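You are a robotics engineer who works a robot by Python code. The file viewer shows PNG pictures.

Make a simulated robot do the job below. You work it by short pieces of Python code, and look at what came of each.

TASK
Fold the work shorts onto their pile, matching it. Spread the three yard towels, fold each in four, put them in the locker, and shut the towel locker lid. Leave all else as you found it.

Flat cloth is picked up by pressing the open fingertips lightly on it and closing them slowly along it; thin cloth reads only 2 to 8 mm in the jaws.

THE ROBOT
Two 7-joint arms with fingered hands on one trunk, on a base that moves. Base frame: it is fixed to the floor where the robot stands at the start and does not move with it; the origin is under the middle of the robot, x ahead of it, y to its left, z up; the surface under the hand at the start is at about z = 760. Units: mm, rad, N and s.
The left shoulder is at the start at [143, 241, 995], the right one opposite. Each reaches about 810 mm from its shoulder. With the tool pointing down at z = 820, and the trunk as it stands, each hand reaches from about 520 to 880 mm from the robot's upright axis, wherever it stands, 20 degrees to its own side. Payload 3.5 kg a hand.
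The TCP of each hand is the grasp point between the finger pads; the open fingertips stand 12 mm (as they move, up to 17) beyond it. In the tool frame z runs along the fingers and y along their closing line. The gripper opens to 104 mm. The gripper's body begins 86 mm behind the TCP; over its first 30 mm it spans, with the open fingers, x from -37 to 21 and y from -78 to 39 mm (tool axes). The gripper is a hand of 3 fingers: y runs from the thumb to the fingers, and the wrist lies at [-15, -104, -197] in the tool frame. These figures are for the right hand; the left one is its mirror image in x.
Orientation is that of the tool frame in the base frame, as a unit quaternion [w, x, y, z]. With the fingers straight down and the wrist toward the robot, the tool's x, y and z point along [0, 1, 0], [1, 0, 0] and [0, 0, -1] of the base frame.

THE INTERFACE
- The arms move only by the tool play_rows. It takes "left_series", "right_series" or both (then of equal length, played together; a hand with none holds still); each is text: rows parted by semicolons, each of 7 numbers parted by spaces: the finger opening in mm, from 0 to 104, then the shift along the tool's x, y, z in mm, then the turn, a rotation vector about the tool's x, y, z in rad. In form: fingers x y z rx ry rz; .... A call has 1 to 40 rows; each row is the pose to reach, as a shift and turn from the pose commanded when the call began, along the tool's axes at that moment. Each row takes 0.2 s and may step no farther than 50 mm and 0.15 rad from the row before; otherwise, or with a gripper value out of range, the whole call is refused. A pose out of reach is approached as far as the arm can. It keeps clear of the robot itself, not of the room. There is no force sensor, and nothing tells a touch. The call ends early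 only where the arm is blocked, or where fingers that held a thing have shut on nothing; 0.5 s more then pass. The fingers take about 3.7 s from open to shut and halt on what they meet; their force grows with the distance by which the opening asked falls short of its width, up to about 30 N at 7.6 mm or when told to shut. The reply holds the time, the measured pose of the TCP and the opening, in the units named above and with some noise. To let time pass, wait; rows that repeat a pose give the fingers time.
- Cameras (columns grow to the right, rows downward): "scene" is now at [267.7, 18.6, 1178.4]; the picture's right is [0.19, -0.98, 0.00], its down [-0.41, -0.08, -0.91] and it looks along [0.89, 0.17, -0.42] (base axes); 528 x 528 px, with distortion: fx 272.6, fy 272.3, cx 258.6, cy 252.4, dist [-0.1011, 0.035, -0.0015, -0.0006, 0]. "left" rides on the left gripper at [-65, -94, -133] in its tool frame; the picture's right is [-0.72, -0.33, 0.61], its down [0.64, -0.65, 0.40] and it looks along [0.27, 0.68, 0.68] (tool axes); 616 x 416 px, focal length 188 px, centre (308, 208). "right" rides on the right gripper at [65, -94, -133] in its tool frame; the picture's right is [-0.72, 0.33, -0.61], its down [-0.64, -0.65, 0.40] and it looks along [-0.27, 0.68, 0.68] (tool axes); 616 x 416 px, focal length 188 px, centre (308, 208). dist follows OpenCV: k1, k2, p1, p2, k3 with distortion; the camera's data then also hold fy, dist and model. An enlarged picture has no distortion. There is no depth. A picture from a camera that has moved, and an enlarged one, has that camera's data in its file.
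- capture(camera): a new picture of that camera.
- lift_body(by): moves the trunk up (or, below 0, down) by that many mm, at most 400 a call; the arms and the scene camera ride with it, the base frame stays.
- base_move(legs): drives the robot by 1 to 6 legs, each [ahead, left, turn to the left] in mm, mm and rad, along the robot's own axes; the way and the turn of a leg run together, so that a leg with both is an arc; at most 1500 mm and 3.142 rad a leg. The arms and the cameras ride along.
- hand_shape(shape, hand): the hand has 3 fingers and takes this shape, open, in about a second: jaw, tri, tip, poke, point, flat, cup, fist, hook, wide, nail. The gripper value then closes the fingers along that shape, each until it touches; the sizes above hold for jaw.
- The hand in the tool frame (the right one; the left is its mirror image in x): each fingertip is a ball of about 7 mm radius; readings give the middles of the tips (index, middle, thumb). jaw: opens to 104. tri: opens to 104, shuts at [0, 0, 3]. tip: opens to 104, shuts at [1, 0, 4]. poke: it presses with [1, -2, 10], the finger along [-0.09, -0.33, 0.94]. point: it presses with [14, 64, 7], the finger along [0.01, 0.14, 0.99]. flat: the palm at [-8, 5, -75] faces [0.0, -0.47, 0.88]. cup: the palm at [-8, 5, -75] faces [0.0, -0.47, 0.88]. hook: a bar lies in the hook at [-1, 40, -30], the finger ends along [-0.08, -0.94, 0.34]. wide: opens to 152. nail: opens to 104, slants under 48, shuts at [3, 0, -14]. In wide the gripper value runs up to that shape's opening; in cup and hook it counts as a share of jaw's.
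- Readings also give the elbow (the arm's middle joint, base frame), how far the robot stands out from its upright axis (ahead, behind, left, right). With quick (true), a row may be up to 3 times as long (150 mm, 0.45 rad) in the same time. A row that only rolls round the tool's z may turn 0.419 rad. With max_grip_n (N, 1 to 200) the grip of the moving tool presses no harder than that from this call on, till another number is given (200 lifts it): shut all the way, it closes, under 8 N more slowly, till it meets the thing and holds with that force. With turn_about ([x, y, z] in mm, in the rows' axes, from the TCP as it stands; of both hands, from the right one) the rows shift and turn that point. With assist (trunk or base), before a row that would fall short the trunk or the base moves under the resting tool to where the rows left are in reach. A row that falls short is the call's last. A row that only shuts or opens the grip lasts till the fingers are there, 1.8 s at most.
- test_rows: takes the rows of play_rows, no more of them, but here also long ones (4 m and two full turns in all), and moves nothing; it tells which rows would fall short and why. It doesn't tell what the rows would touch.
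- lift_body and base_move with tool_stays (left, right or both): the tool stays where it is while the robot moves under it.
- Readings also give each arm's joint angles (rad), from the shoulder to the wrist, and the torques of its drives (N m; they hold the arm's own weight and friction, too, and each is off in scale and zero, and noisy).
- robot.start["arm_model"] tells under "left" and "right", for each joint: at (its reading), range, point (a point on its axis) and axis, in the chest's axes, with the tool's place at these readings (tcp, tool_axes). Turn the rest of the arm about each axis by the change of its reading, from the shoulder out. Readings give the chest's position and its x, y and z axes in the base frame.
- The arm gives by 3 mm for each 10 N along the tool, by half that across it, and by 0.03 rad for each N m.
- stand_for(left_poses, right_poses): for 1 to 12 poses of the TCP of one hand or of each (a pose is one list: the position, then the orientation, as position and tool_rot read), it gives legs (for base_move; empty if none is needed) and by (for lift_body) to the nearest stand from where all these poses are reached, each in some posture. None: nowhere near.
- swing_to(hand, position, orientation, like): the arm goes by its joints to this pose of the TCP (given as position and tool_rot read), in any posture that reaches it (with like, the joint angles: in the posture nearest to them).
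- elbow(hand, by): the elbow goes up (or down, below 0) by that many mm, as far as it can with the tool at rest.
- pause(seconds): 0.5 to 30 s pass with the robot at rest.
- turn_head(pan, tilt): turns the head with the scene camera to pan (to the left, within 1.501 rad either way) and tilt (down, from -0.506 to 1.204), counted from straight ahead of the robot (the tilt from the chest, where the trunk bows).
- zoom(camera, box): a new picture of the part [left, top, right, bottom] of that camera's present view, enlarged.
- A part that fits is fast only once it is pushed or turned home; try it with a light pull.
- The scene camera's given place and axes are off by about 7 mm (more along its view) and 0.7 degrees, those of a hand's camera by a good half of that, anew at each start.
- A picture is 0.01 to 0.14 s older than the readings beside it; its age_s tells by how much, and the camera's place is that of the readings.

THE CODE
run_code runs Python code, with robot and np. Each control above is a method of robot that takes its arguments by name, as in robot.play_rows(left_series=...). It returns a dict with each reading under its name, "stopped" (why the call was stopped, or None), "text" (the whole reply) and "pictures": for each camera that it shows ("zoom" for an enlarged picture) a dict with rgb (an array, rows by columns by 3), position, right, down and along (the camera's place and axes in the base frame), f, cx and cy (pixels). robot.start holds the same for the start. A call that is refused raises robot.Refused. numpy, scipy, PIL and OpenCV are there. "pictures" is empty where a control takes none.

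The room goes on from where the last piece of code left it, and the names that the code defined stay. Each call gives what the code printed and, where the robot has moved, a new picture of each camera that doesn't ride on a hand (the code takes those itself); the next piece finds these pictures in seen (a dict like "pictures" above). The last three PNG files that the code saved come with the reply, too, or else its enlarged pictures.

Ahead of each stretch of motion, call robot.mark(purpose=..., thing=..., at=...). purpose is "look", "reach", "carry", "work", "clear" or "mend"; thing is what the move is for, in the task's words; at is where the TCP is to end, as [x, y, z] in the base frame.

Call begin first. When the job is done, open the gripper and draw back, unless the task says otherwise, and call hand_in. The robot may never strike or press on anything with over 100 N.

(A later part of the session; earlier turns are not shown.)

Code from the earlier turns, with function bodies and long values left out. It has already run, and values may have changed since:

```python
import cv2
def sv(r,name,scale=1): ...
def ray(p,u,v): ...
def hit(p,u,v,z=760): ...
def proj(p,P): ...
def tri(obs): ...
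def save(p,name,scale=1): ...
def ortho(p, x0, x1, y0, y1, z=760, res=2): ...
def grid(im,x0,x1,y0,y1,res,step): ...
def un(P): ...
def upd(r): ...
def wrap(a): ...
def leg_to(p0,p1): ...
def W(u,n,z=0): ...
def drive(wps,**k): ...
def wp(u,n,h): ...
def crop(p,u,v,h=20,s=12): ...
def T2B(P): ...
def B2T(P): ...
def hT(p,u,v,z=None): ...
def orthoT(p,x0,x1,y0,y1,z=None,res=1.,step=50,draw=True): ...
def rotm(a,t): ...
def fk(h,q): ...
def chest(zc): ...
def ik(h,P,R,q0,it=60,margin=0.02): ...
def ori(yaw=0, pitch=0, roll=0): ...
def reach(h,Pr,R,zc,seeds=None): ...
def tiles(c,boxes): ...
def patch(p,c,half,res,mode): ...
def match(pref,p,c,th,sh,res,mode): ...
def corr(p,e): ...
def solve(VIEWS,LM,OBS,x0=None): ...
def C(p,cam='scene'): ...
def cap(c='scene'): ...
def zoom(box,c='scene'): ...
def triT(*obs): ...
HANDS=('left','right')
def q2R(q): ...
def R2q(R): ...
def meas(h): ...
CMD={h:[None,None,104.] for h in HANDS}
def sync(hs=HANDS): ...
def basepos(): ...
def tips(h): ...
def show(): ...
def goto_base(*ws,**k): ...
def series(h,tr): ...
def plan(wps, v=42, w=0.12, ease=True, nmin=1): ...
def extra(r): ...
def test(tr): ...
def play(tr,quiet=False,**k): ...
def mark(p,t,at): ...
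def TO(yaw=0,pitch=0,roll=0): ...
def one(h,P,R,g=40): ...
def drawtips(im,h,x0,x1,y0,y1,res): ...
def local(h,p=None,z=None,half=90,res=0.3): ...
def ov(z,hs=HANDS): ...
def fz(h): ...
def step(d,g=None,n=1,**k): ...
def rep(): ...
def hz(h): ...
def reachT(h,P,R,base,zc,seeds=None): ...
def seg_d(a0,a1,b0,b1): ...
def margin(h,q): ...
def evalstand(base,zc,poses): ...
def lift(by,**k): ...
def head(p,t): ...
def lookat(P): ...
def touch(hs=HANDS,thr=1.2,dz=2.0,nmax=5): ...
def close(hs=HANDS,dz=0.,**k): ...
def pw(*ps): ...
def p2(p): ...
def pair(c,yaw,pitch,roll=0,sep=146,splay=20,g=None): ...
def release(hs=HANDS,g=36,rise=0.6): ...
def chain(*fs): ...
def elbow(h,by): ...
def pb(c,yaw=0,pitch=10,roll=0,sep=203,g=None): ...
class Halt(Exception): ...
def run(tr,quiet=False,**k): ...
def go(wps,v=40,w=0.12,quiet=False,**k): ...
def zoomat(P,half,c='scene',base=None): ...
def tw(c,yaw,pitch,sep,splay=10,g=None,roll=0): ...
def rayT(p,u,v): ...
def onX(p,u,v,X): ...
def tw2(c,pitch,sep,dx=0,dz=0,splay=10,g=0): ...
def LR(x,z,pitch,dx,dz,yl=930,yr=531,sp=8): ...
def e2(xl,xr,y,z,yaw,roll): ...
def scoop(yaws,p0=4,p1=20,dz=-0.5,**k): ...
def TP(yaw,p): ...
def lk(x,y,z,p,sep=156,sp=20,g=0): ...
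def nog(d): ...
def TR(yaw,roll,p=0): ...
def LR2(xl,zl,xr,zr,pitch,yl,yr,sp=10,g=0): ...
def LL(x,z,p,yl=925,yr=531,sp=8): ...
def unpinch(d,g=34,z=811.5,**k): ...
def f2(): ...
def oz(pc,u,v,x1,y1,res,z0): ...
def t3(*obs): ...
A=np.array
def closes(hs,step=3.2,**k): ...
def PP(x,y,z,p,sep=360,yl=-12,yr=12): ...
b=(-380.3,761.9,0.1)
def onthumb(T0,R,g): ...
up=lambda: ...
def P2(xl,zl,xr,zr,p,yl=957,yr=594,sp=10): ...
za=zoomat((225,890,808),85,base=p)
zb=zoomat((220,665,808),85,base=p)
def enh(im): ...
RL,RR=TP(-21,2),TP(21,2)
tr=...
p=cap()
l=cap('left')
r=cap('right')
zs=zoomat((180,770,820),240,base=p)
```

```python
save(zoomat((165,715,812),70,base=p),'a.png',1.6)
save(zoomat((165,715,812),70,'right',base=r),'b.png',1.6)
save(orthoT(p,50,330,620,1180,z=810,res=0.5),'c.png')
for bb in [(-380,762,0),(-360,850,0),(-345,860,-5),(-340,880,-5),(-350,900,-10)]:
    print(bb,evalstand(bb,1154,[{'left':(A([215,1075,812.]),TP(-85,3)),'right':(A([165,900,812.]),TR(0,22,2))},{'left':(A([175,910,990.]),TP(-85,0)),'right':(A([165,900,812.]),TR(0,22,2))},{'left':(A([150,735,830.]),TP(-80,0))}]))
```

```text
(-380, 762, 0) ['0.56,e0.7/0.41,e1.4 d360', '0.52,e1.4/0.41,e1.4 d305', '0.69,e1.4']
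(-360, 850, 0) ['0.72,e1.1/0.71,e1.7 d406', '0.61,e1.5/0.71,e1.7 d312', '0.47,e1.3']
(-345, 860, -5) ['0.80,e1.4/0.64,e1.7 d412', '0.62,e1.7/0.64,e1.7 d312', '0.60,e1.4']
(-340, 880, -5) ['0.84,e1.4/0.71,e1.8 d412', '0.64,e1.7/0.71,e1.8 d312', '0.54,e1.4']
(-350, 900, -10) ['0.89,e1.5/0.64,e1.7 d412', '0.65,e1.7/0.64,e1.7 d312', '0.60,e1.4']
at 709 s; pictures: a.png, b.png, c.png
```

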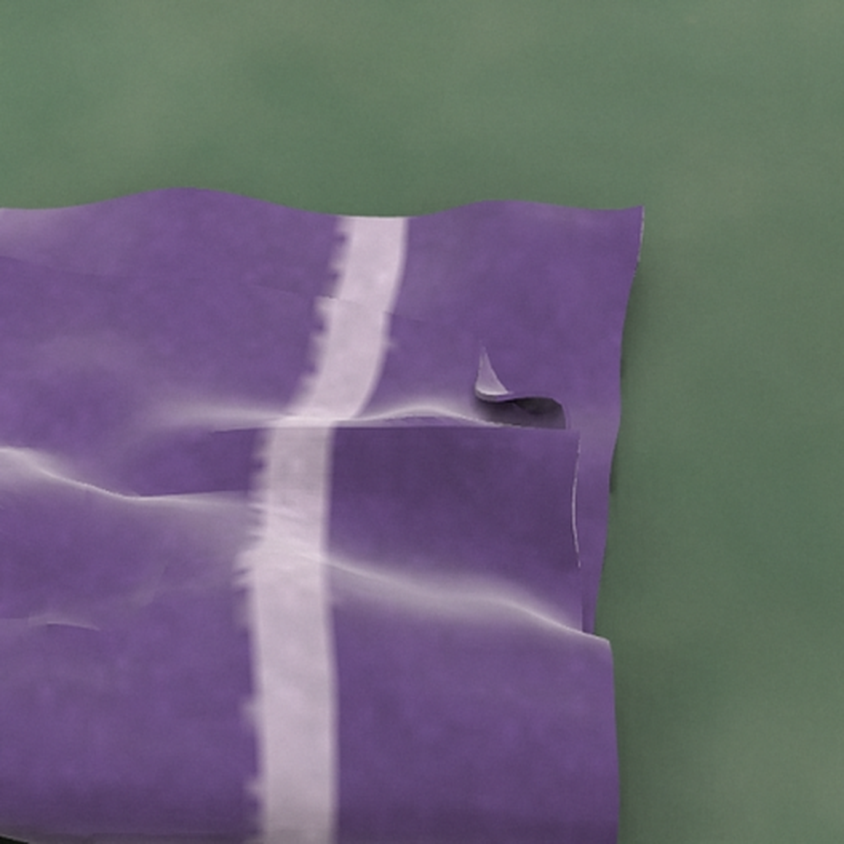

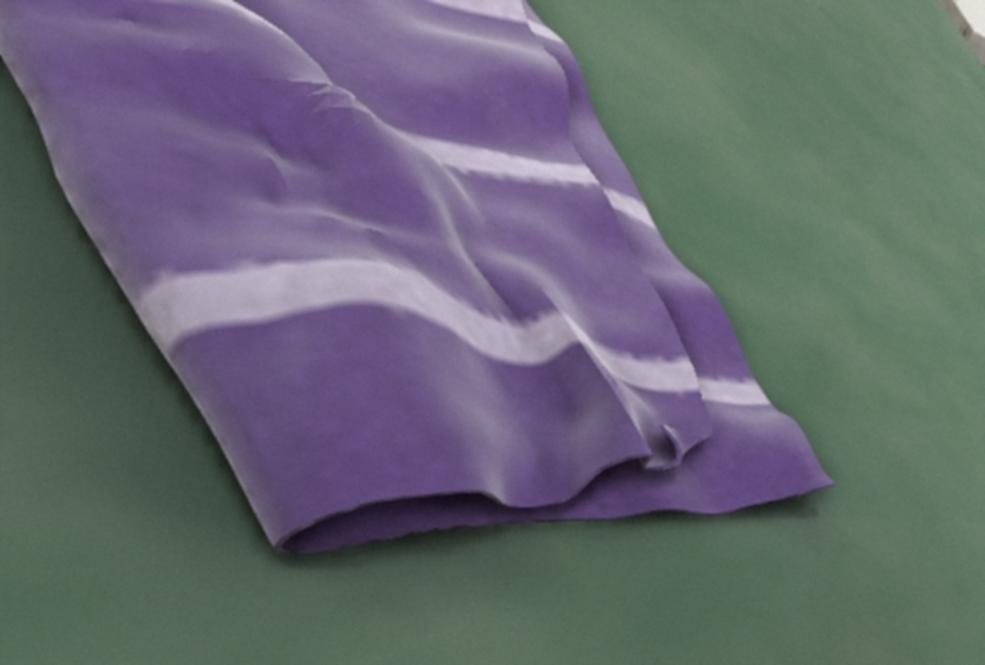

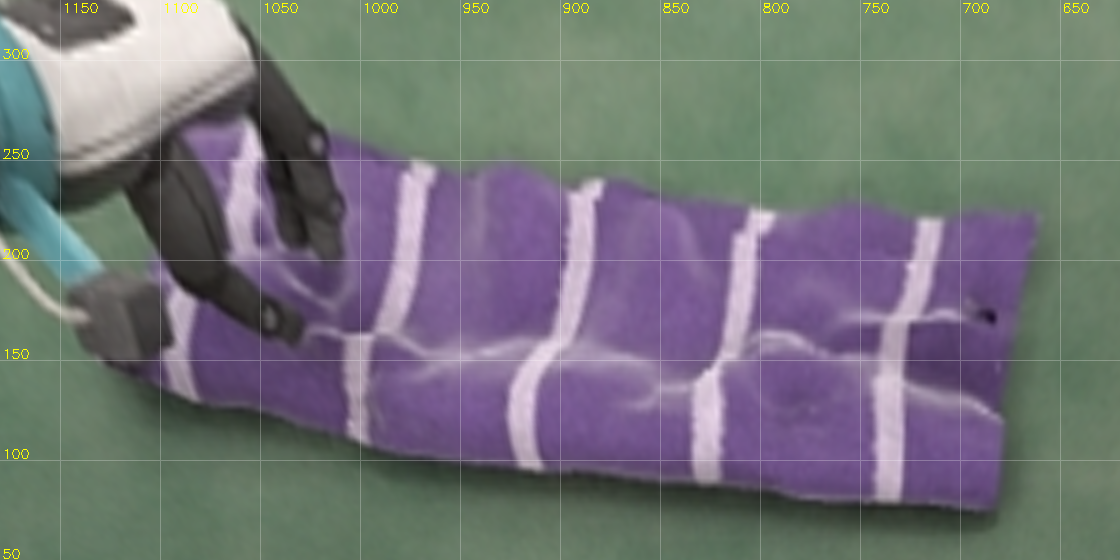

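```python
RP=TR(-11,22,3); PIN=A([163,889,814.5])
print(evalstand(b,1154,[{'right':(PIN,RP),'left':(A([205,1070,812.]),TP(-88,2))}]))
mark('reach','purple yard towel (left end and middle)',(205,1070,812))
go({'left':[((175,1035,872),TP(-55,2),32),((198,1062,866),TP(-80,2),36),((203,1070,858),TP(-88,2),36),((203,1070,858),TP(-88,2),36)],
    'right':[((162,690,880),TR(8,8,2),46),((163,840,868),TR(-8,19,3),68),(PIN+[0,0,25],RP,70),(PIN,RP,70)]},v=40)
p=cap(); save(zoomat((190,990,812),150,base=p),'a.png',1.6)
save(local('left',z=810,half=100,res=0.3),'b.png')
```

```text
['0.39,e1.4/0.54,e0.8 d347']
left [ 203.4 1069.9  857.4] err [ 0.4 -0.1 -0.6] rot [-0.  -0.4 -0.1] grip 36.0 tipz [854.3 854.7 853.6] elb [ -65. 1182. 1076.] q [ 1.38  0.73 -1.18  0.87  1.95 -1.44 -1.51]
right [163.9 888.6 815.8] err [ 0.9 -0.4  1.3] rot [ 0.2  0.1 -0.3] grip 70.2 tipz [816.6 809.8 810.3] elb [ -14.  558. 1048.] q [ 1.41 -0.03 -1.72  1.41  0.46 -1.22  2.05]
base [-380.3  761.9    0.1] chest 1154.7 t 712.1
at 712 s; pictures: scene, a.png, b.png
```

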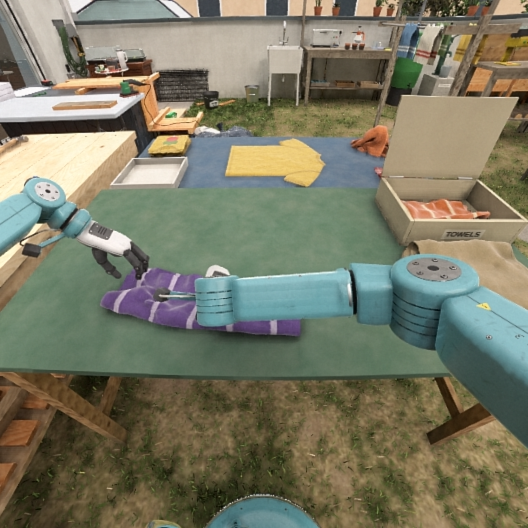

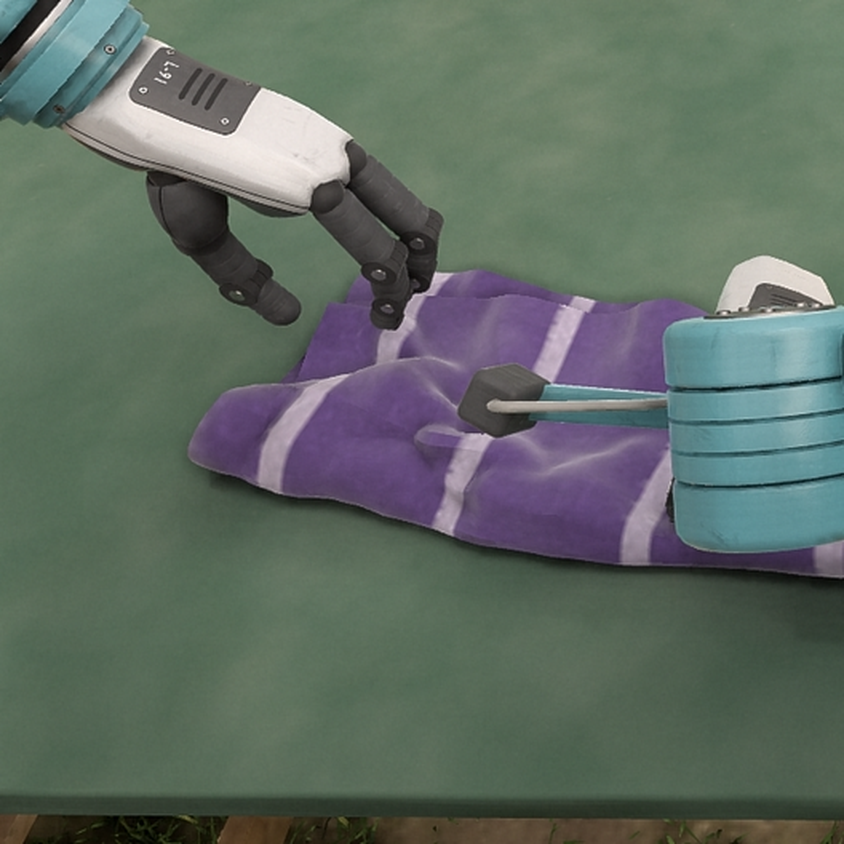

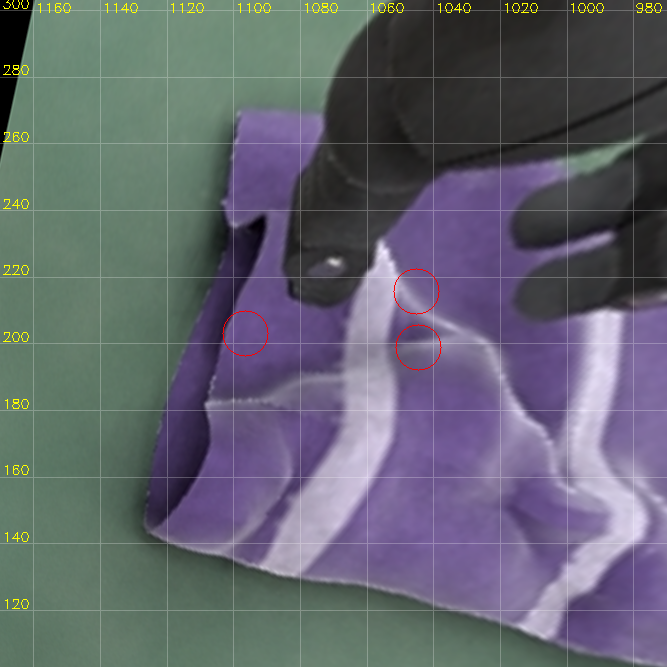

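```python
PL=A([201,1070,810.2])
go({'left':[(PL+[0,0,20],TP(-90,2),38),(PL,TP(-90,2),38)]},v=18,quiet=True)
closes(['left'],step=4.4)
mark('work','purple yard towel (second fold)',(150,735,832))
try: go({'left':[(PL+[0,-2,20],TP(-90,2),0),((198,1056,868),TP(-90,0),0)]},v=16)
except Halt as e: print(e); sync(); CMD['left'][2]=0
p=cap(); save(zoomat((190,1040,830),110,base=p),'a.png',1.6)
save(zoom([200,160,460,350],'left'),'b.png',1.5)
```

```text
left [ 202.4 1068.9  812.7] err [ 1.4 -1.1  2.5] rot [-0.4 -0.5 -0.1] grip 9.6 tipz [810.8 811.  812.3] elb [ -58. 1162. 1057.] q [ 1.32  0.65 -1.16  0.72  1.94 -1.43 -1.66]
right [163.6 888.6 816. ] err [ 0.6 -0.4  1.5] rot [ 0.1 -0.1 -0.2] grip 70.2 tipz [816.9 810.2 810.4] elb [ -14.  558. 1048.] q [ 1.41 -0.03 -1.72  1.41  0.46 -1.22  2.05]
base [-380.3  761.9    0.1] chest 1154.7 t 716.8
left [ 198.3 1055.8  866.8] err [ 0.3 -0.2 -1.2] rot [-0.3 -0.3 -0.2] grip 2.7 tipz [862.8 865.2 865.7] elb [ -65. 1185. 1081.] q [ 1.41  0.74 -1.21  0.97  1.94 -1.43 -1.45]
right [164.1 888.7 815.9] err [ 1.1 -0.3  1.4] rot [ 0.1 -0.1 -0.2] grip 70.2 tipz [816.8 810.1 810.3] elb [ -13.  557. 1047.] q [ 1.41 -0.03 -1.72  1.41  0.46 -1.23  2.05]
base [-380.3  761.9    0.1] chest 1153.8 t 718.5
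at 719 s; pictures: scene, a.png, b.png
```

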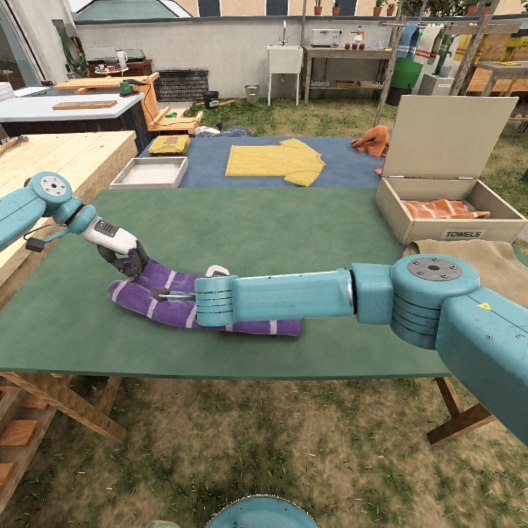

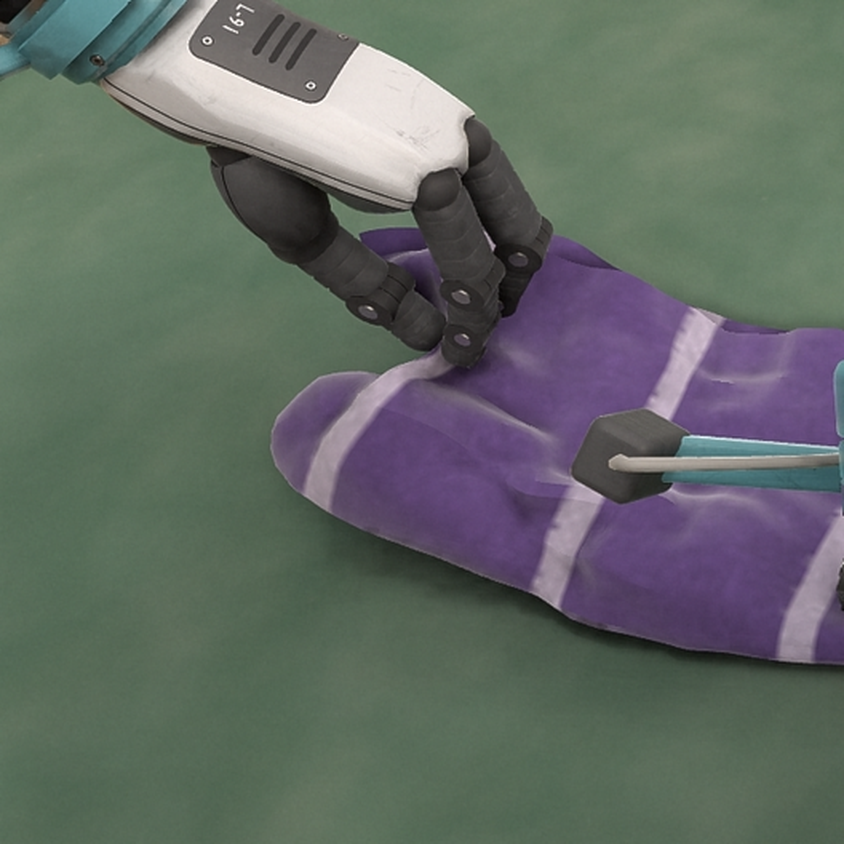

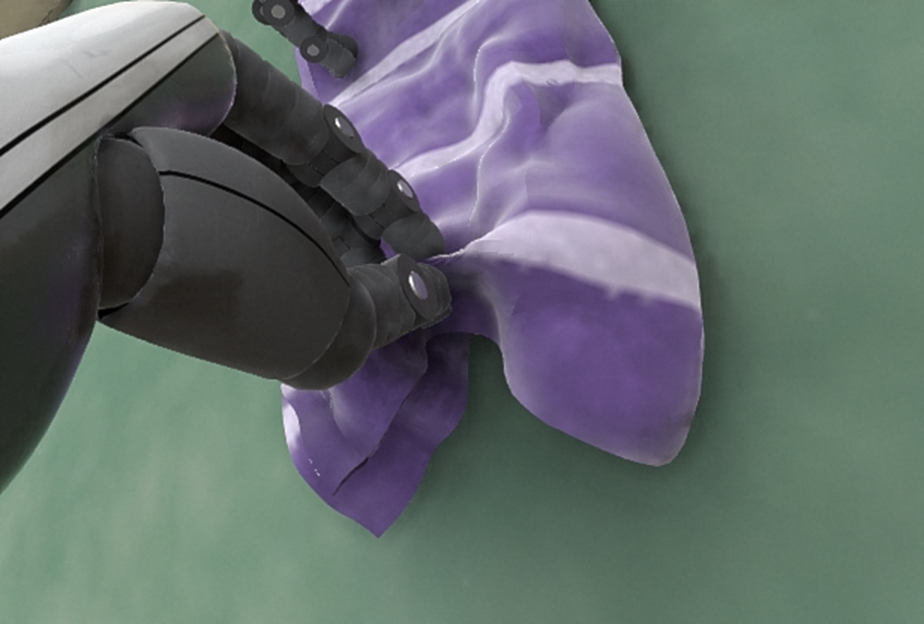

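```python
tr=chain(lambda:plan({'left':[((185,1010,934),TP(-88,-2),0),((172,940,968),TP(-86,-4),0)]},v=24),
         lambda:plan({'left':[((169,925,970),TP(-86,-5),0),((163,885,970),TP(-84,-6),0),((155,820,945),TP(-82,-6),0),((151,765,898),TP(-81,-4),0),((150,735,846),TP(-80,0),0)],
                      'right':[(PIN+[0,-12,26],RP,70),((160,770,872),TR(0,16,3),60),((158,650,880),TR(10,10,3),52),((156,585,882),TR(16,10,3),50),((155,560,882),TR(18,10,3),50)]},v=36))
try: run(tr)
except Halt as e: print(e); sync(); CMD['left'][2]=0
p=cap(); l=cap('left'); r=cap('right')
save(zoomat((160,790,820),150,base=p),'a.png',1.6)
save(zoomat((155,730,825),95,'right',base=r),'b.png',1.5)
save(orthoT(l,50,280,640,960,z=820,res=0.4,step=20),'c.png')
```

```text
left [149.8 735.1 844.7] err [-0.2  0.1 -1.3] rot [ 0.  -0.4 -0.1] grip 1.8 tipz [841.  842.7 843.3] elb [ -17. 1067. 1052.] q [ 1.39  0.32 -1.4   1.39  1.48 -0.96 -0.43]
right [156.2 559.5 883.1] err [ 1.2 -0.5  1.1] rot [-0.  -0.  -0.3] grip 50.7 tipz [881.4 879.3 878.5] elb [-118.  276. 1141.] q [ 1.73  1.03 -1.83  1.97  1.01 -0.7   0.96]
base [-380.3  761.9    0.1] chest 1154.1 t 723.9
at 724 s; pictures: scene, a.png, b.png, c.png
```

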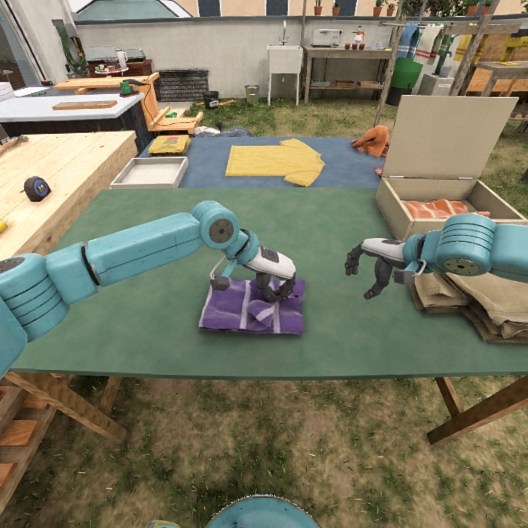

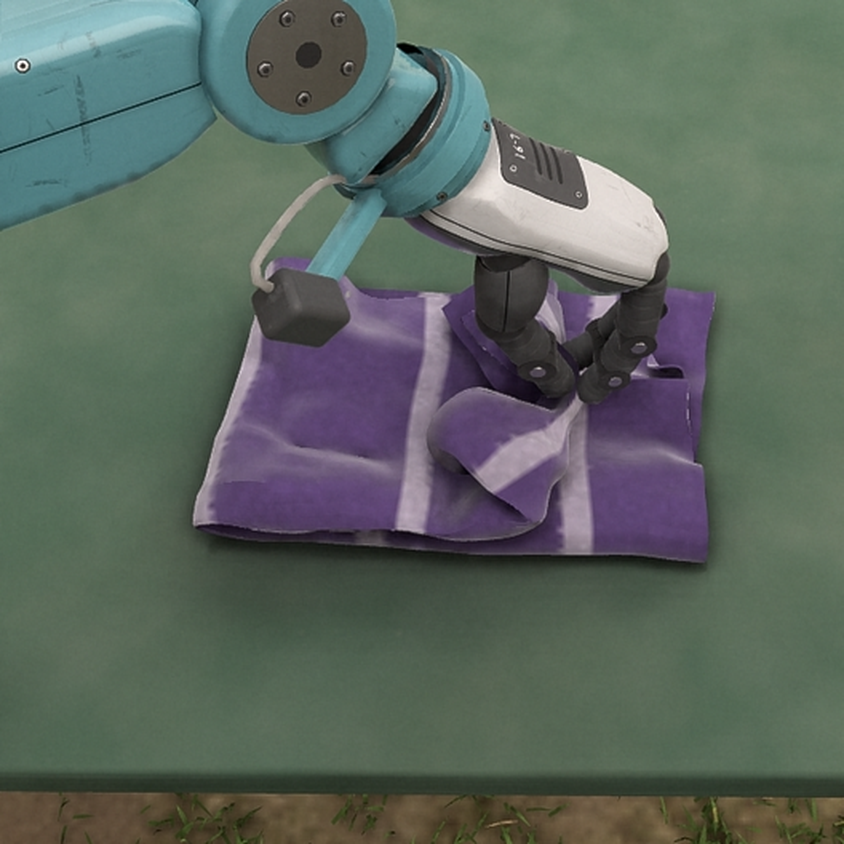

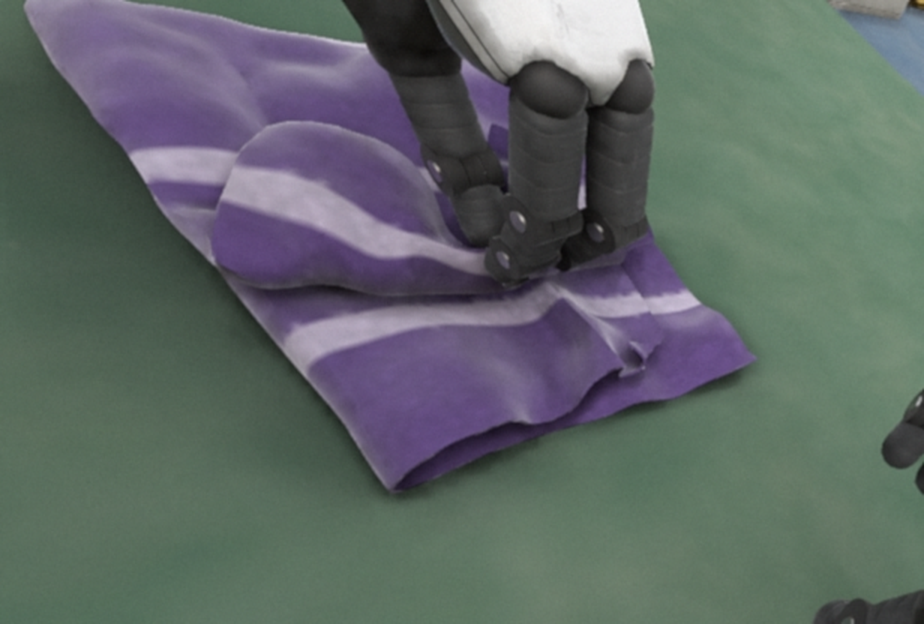

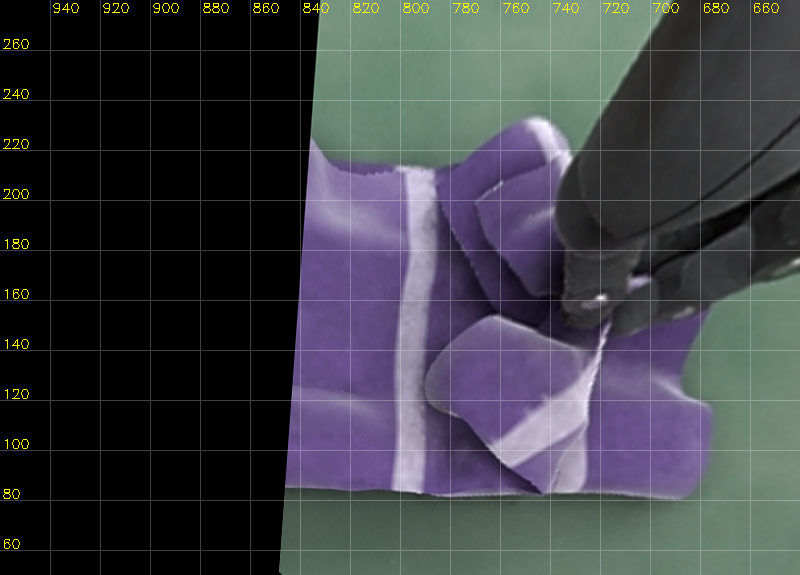

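```python
mark('clear','purple yard towel',(160,868,865))
RL=TR(-16,-20,3.5); RR=TR(10,14,3)
tr=chain(lambda:plan({'left':[((149,742,834),TP(-84,0),0)]},v=10,ease=False),
         lambda:release(['left'],g=22,rise=1.0),
         lambda:plan({'left':[((149,745,872),TP(-82,0),30),((152,800,892),TR(-55,-8,2),44),((160,868,868),RL,58)],
                      'right':[((155,562,884),TR(18,10,3),52),((153,600,890),TR(16,11,3),56),((150,680,892),TR(14,13,3),64)]},v=30))
run(tr)
p=cap(); l=cap('left'); r=cap('right')
zs=zoomat((160,790,820),150,base=p); save(zs,'a.png',1.6)
save(np.hstack([orthoT(q,50,280,640,940,z=820,res=0.45,step=20) for q in (l,r)]),'c.png')
```

```text
left [160.2 868.6 866.8] err [ 0.2  0.6 -1.2] rot [ 0.1 -0.6 -0.1] grip 57.6 tipz [867.6 861.6 862. ] elb [ -97. 1202. 1044.] q [ 1.21  0.82 -1.27  1.91  0.86 -0.88  1.  ]
right [151.6 679.2 892.7] err [ 1.6 -0.8  0.7] rot [-0.1 -0.3 -0.1] grip 61.5 tipz [892.  889.5 887.3] elb [ -52.  342. 1129.] q [ 1.68  0.72 -1.75  1.98  0.81 -0.93  1.38]
base [-380.3  761.9    0.1] chest 1154.5 t 728.7
at 729 s; pictures: scene, a.png, c.png
```

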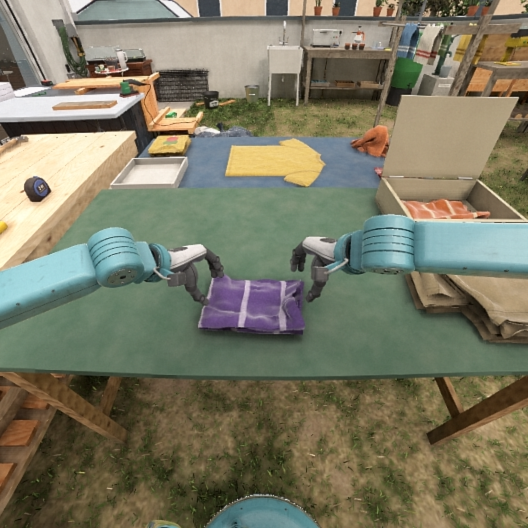

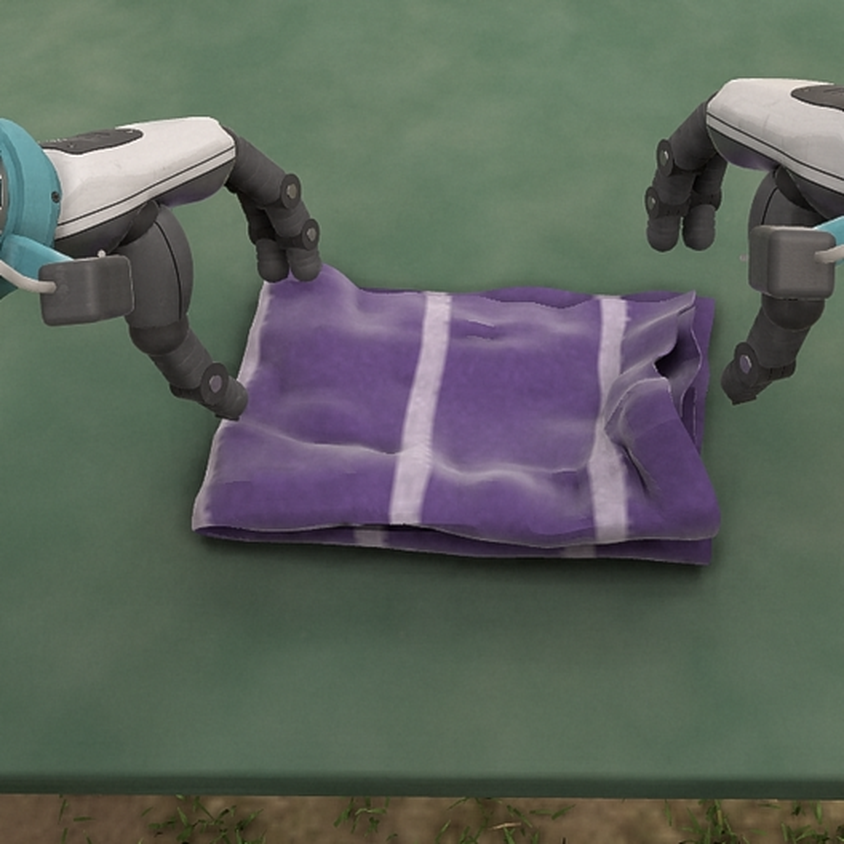

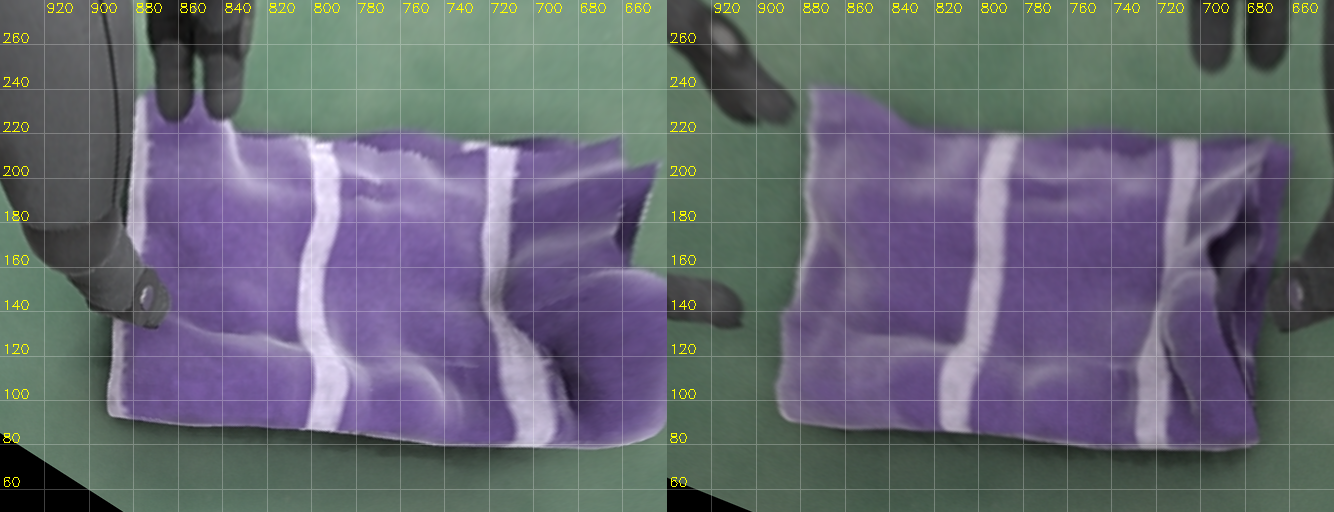

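```python
PL=A([107,865,811.]);PR=A([97,709,811.])
print(evalstand(b,1154,[{'left':(PL,TP(-22,4)),'right':(PR,TP(18,4))},{'left':(PL+[30,0,100],TP(-22,20)),'right':(PR+[30,0,100],TP(18,20))}]))
mark('reach','purple yard towel (near edge)',PR)
go({'left':[((125,866,866),TR(-21,-6,4),54),(PL+[0,0,40],TP(-22,4),52)],'right':[((115,700,880),TR(17,4,4),56),(PR+[0,0,40],TP(18,4),52)]},v=30)
p=cap(); save(zoomat((150,790,815),140,base=p),'b.png',1.5)
save(np.hstack([local('left',z=806,half=80,res=0.3),local('right',z=806,half=80,res=0.3)]),'c.png')
```

```text
['0.42,e2.1/0.44,e2.1 d265', '0.26,e2.3/0.27,e2.2 d298']
left [106.8 865.6 849.7] err [-0.2  0.6 -1.3] rot [-0.2 -0.2  0.1] grip 51.9 tipz [848.5 848.5 843.9] elb [ -86. 1190. 1040.] q [ 1.24  0.76 -1.4   2.15  0.55 -1.21  1.07]
right [ 97.8 709.2 852.4] err [0.8 0.2 1.4] rot [ 0.1 -0.2  0.1] grip 51.9 tipz [851.1 850.8 847.5] elb [ -26.  388. 1113.] q [ 1.63  0.54 -1.85  2.11  0.57 -1.22  1.52]
base [-380.3  761.9    0.1] chest 1154.5 t 730.2
at 730 s; pictures: scene, b.png, c.png
```

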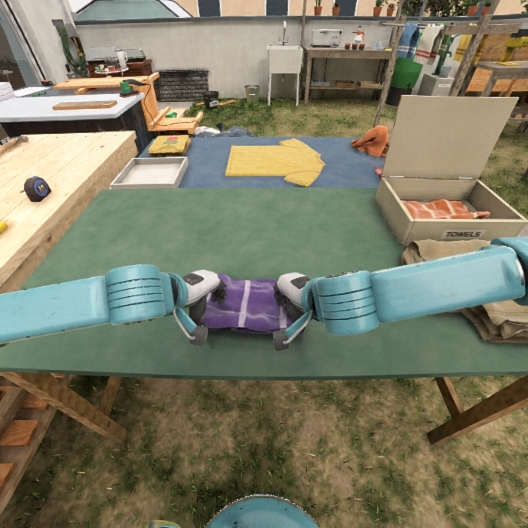

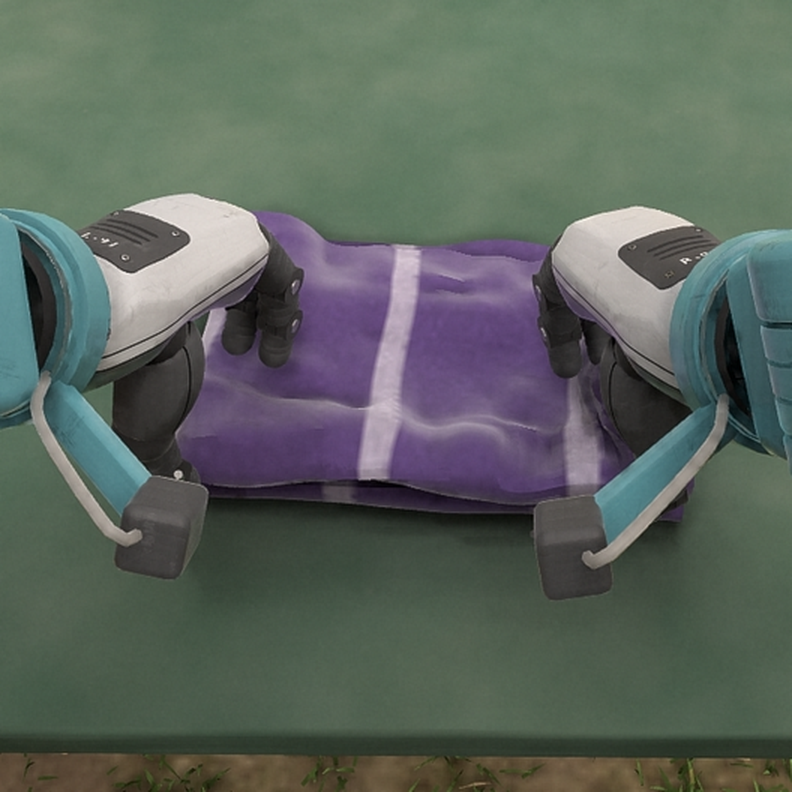

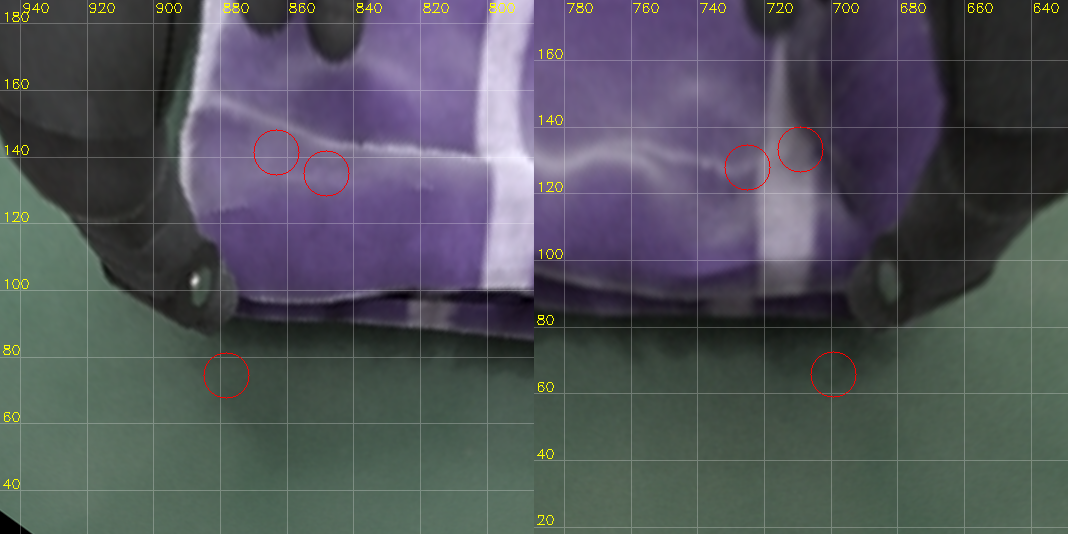

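```python
PL=A([110,861,812.]);PR=A([100,709,810.])
go({'left':[(PL+[0,0,16],TP(-22,4),52),(PL,TP(-22,4),52)],'right':[(PR+[0,0,16],TP(18,4),52),(PR,TP(18,4),52)]},v=16,quiet=True)
scoop({'left':-22,'right':18})
mark('carry','purple yard towel',(120,785,875))
try: go({'left':[(PL+[4,1,22],None,0),(PL+[16,2,64],None,0)],'right':[(PR+[5,-1,22],None,0),(PR+[20,-2,64],None,0)]},v=22)
except Halt as e: print(e); sync(); CMD['left'][2]=CMD['right'][2]=0
p=cap(); save(zoomat((150,785,830),140,base=p),'b.png',1.5)
save(np.hstack([zoom([330,30,480,190],'left')['rgb'],zoom([136,30,286,190],'right')['rgb']]),'a.png',1.2)
save(np.hstack([hz('left')['rgb'],hz('right')['rgb']]),'c.png',1.2)
```

```text
left [109.7 860.6 811.8] err [-0.3 -0.4  0.3] rot [-0.2 -0.2 -0.3] grip 7.5 tipz [813.6 812.3 810.4] elb [-127. 1200.  998.] q [ 0.99  0.81 -1.44  2.15 -0.02 -1.    1.26]
right [100.8 709.4 812.2] err [0.8 0.4 2.7] rot [ 0.3 -0.1  0.2] grip 9.6 tipz [812.5 813.7 812.7] elb [ -45.  379. 1057.] q [ 1.42  0.57 -1.95  2.12 -0.02 -1.24  1.73]
base [-380.3  761.9    0.1] chest 1154.9 t 734.2
left [126.  862.4 874.5] err [-0.  -0.6 -1.5] rot [-0.1 -0.  -0.3] grip 3.6 tipz [873.8 873.7 872.2] elb [-108. 1206. 1029.] q [ 1.14  0.83 -1.38  2.22  0.21 -1.08  1.18]
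right [121.4 707.5 875.1] err [1.4 0.5 1.1] rot [0.2 0.1 0.1] grip 5.7 tipz [875.3 874.5 874.4] elb [ -38.  371. 1098.] q [ 1.57  0.61 -1.87  2.19  0.19 -1.24  1.64]
base [-380.3  761.9    0.1] chest 1154.4 t 735.7
at 736 s; pictures: scene, b.png, a.png, c.png
```

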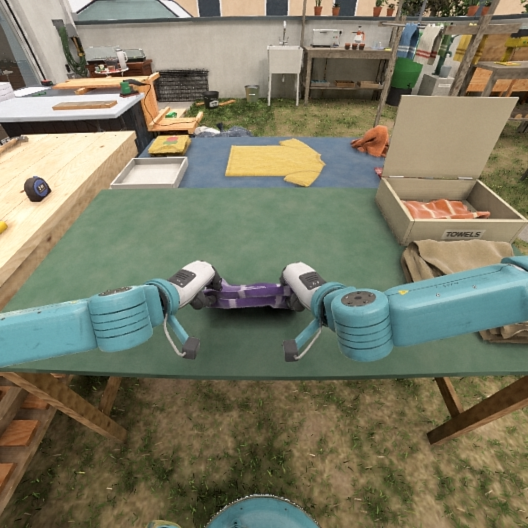

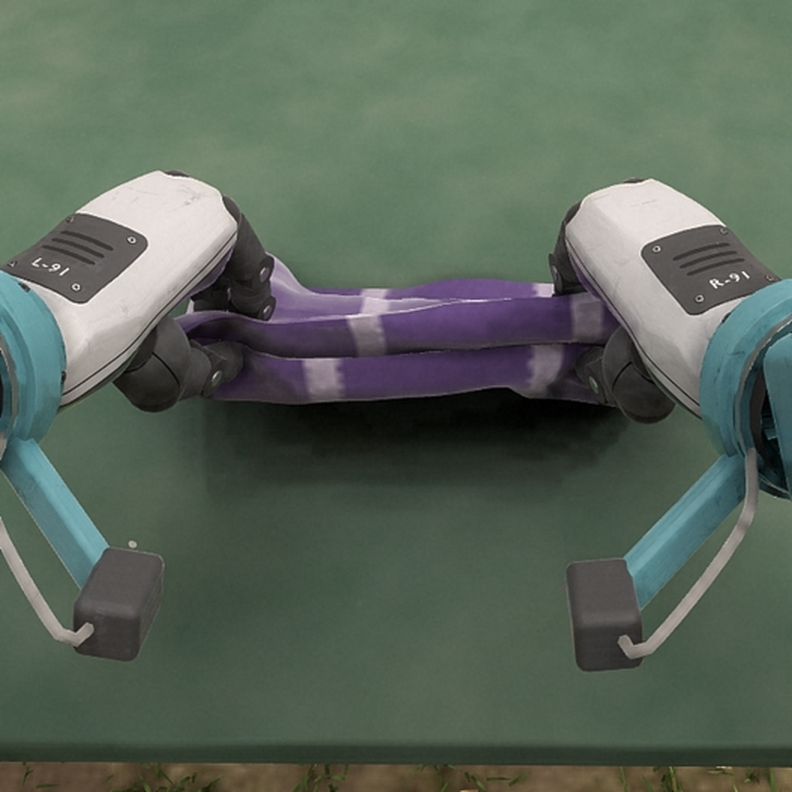

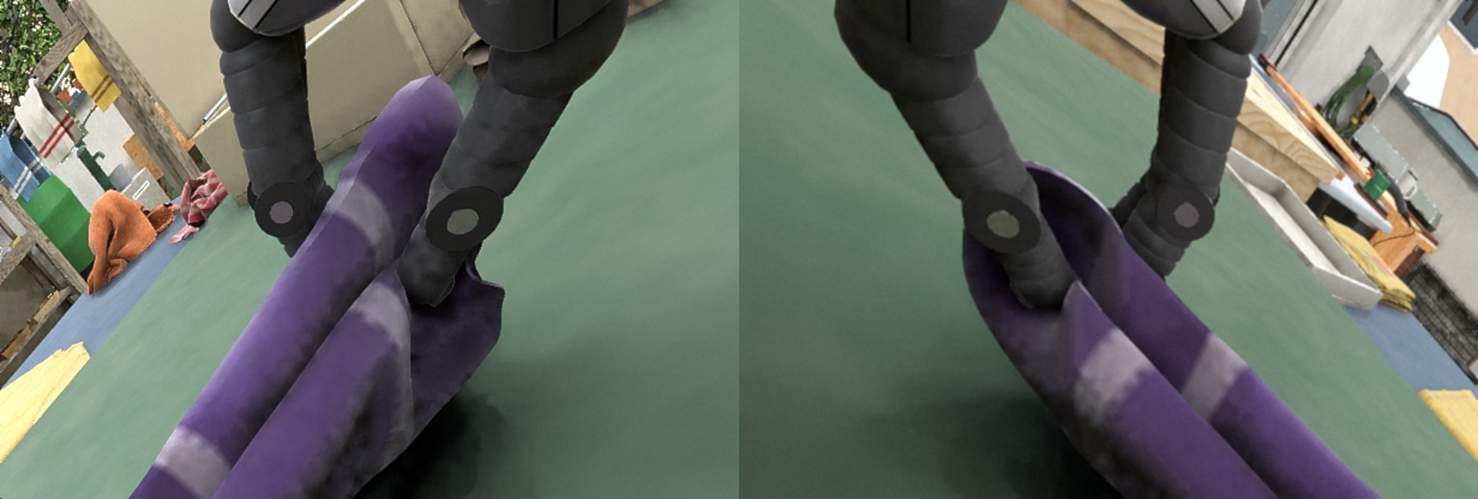

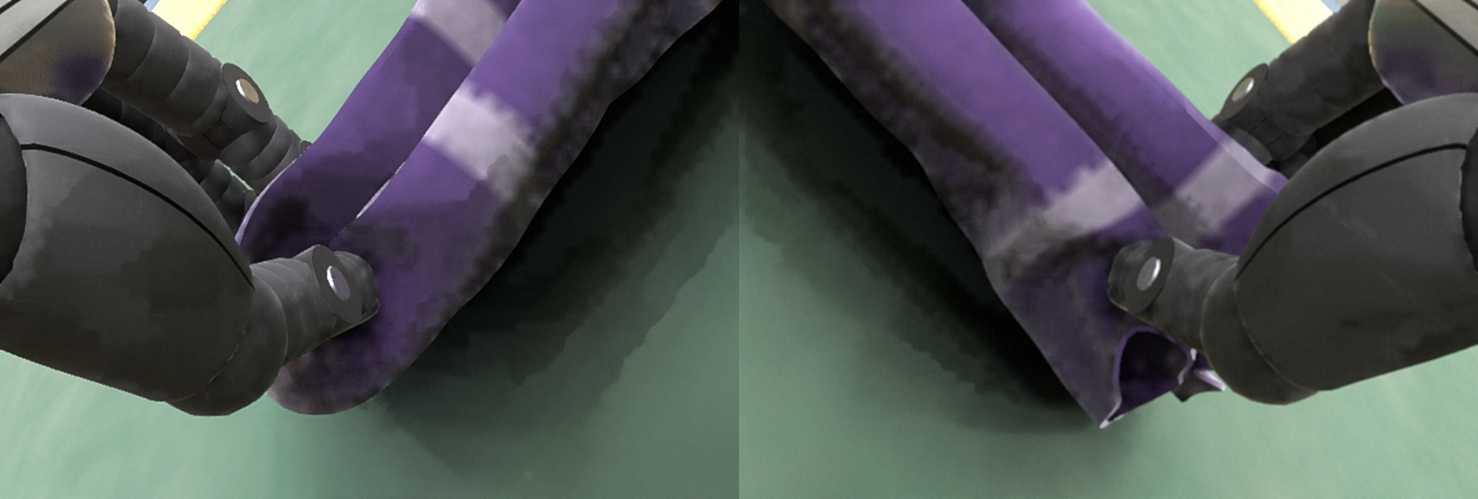

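```python
mark('carry','purple yard towel',(300,190,1050))
try: go(pw(lk(155,778,935,20,155),lk(178,755,1005,23,155),lk(195,715,1058,25,155)),v=32,quiet=True)
except Halt as e: print(e); sync()
show()
goto_base((-330,510,0),(-255,262,-2))
for h in HANDS: CMD[h][2]=0
show()
p=cap(); save(p,'a.png',2); z=zoomat((480,190,830),170,base=p); save(z,'b.png',1.5)
l=cap('left'); r=cap('right')
save(np.hstack([l['rgb'],r['rgb']]),'c.png',1.3)
```

```text
left [ 193.8  792.3 1056.7] err [-1.2 -0.2 -1.3] rot [ 0.2 -0.2 -0.1] grip 3.6 tipz [1057.  1057.6 1054.2] elb [ -25. 1129. 1110.] q [ 1.56  0.52 -1.22  2.03  0.58 -1.34  1.08]
right [ 195.8  637.  1059.4] err [ 0.8 -0.5  1.4] rot [-0.1  0.2  0.1] grip 5.1 tipz [1060.3 1059.7 1058.5] elb [ -85.  309. 1202.] q [ 2.    0.87 -1.72  2.11  0.75 -0.95  1.24]
base [-380.3  761.9    0.1] chest 1153.8 t 738.4
[[  50.16 -251.91   -0.  ]
 [  79.32 -246.67   -0.03]]
[1193.4, 842.1, -2.051] want [1193.401  838.862   -2.047]
left [ 316.5  270.5 1056.7] err [0. 0. 0.] rot [0. 0. 0.] grip 3.6 tipz [1057.  1057.6 1054.2] elb [ 111.  616. 1109.] q [ 1.56  0.53 -1.22  2.03  0.58 -1.34  1.08]
right [ 313.   115.2 1058.6] err [0. 0. 0.] rot [0. 0. 0.] grip 5.1 tipz [1059.6 1058.9 1057.7] elb [  20. -203. 1201.] q [ 2.    0.87 -1.72  2.12  0.74 -0.95  1.25]
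base [-257.9  260.6   -2.2] chest 1153.8 t 742.0
at 743 s; pictures: scene, a.png, b.png, c.png
```

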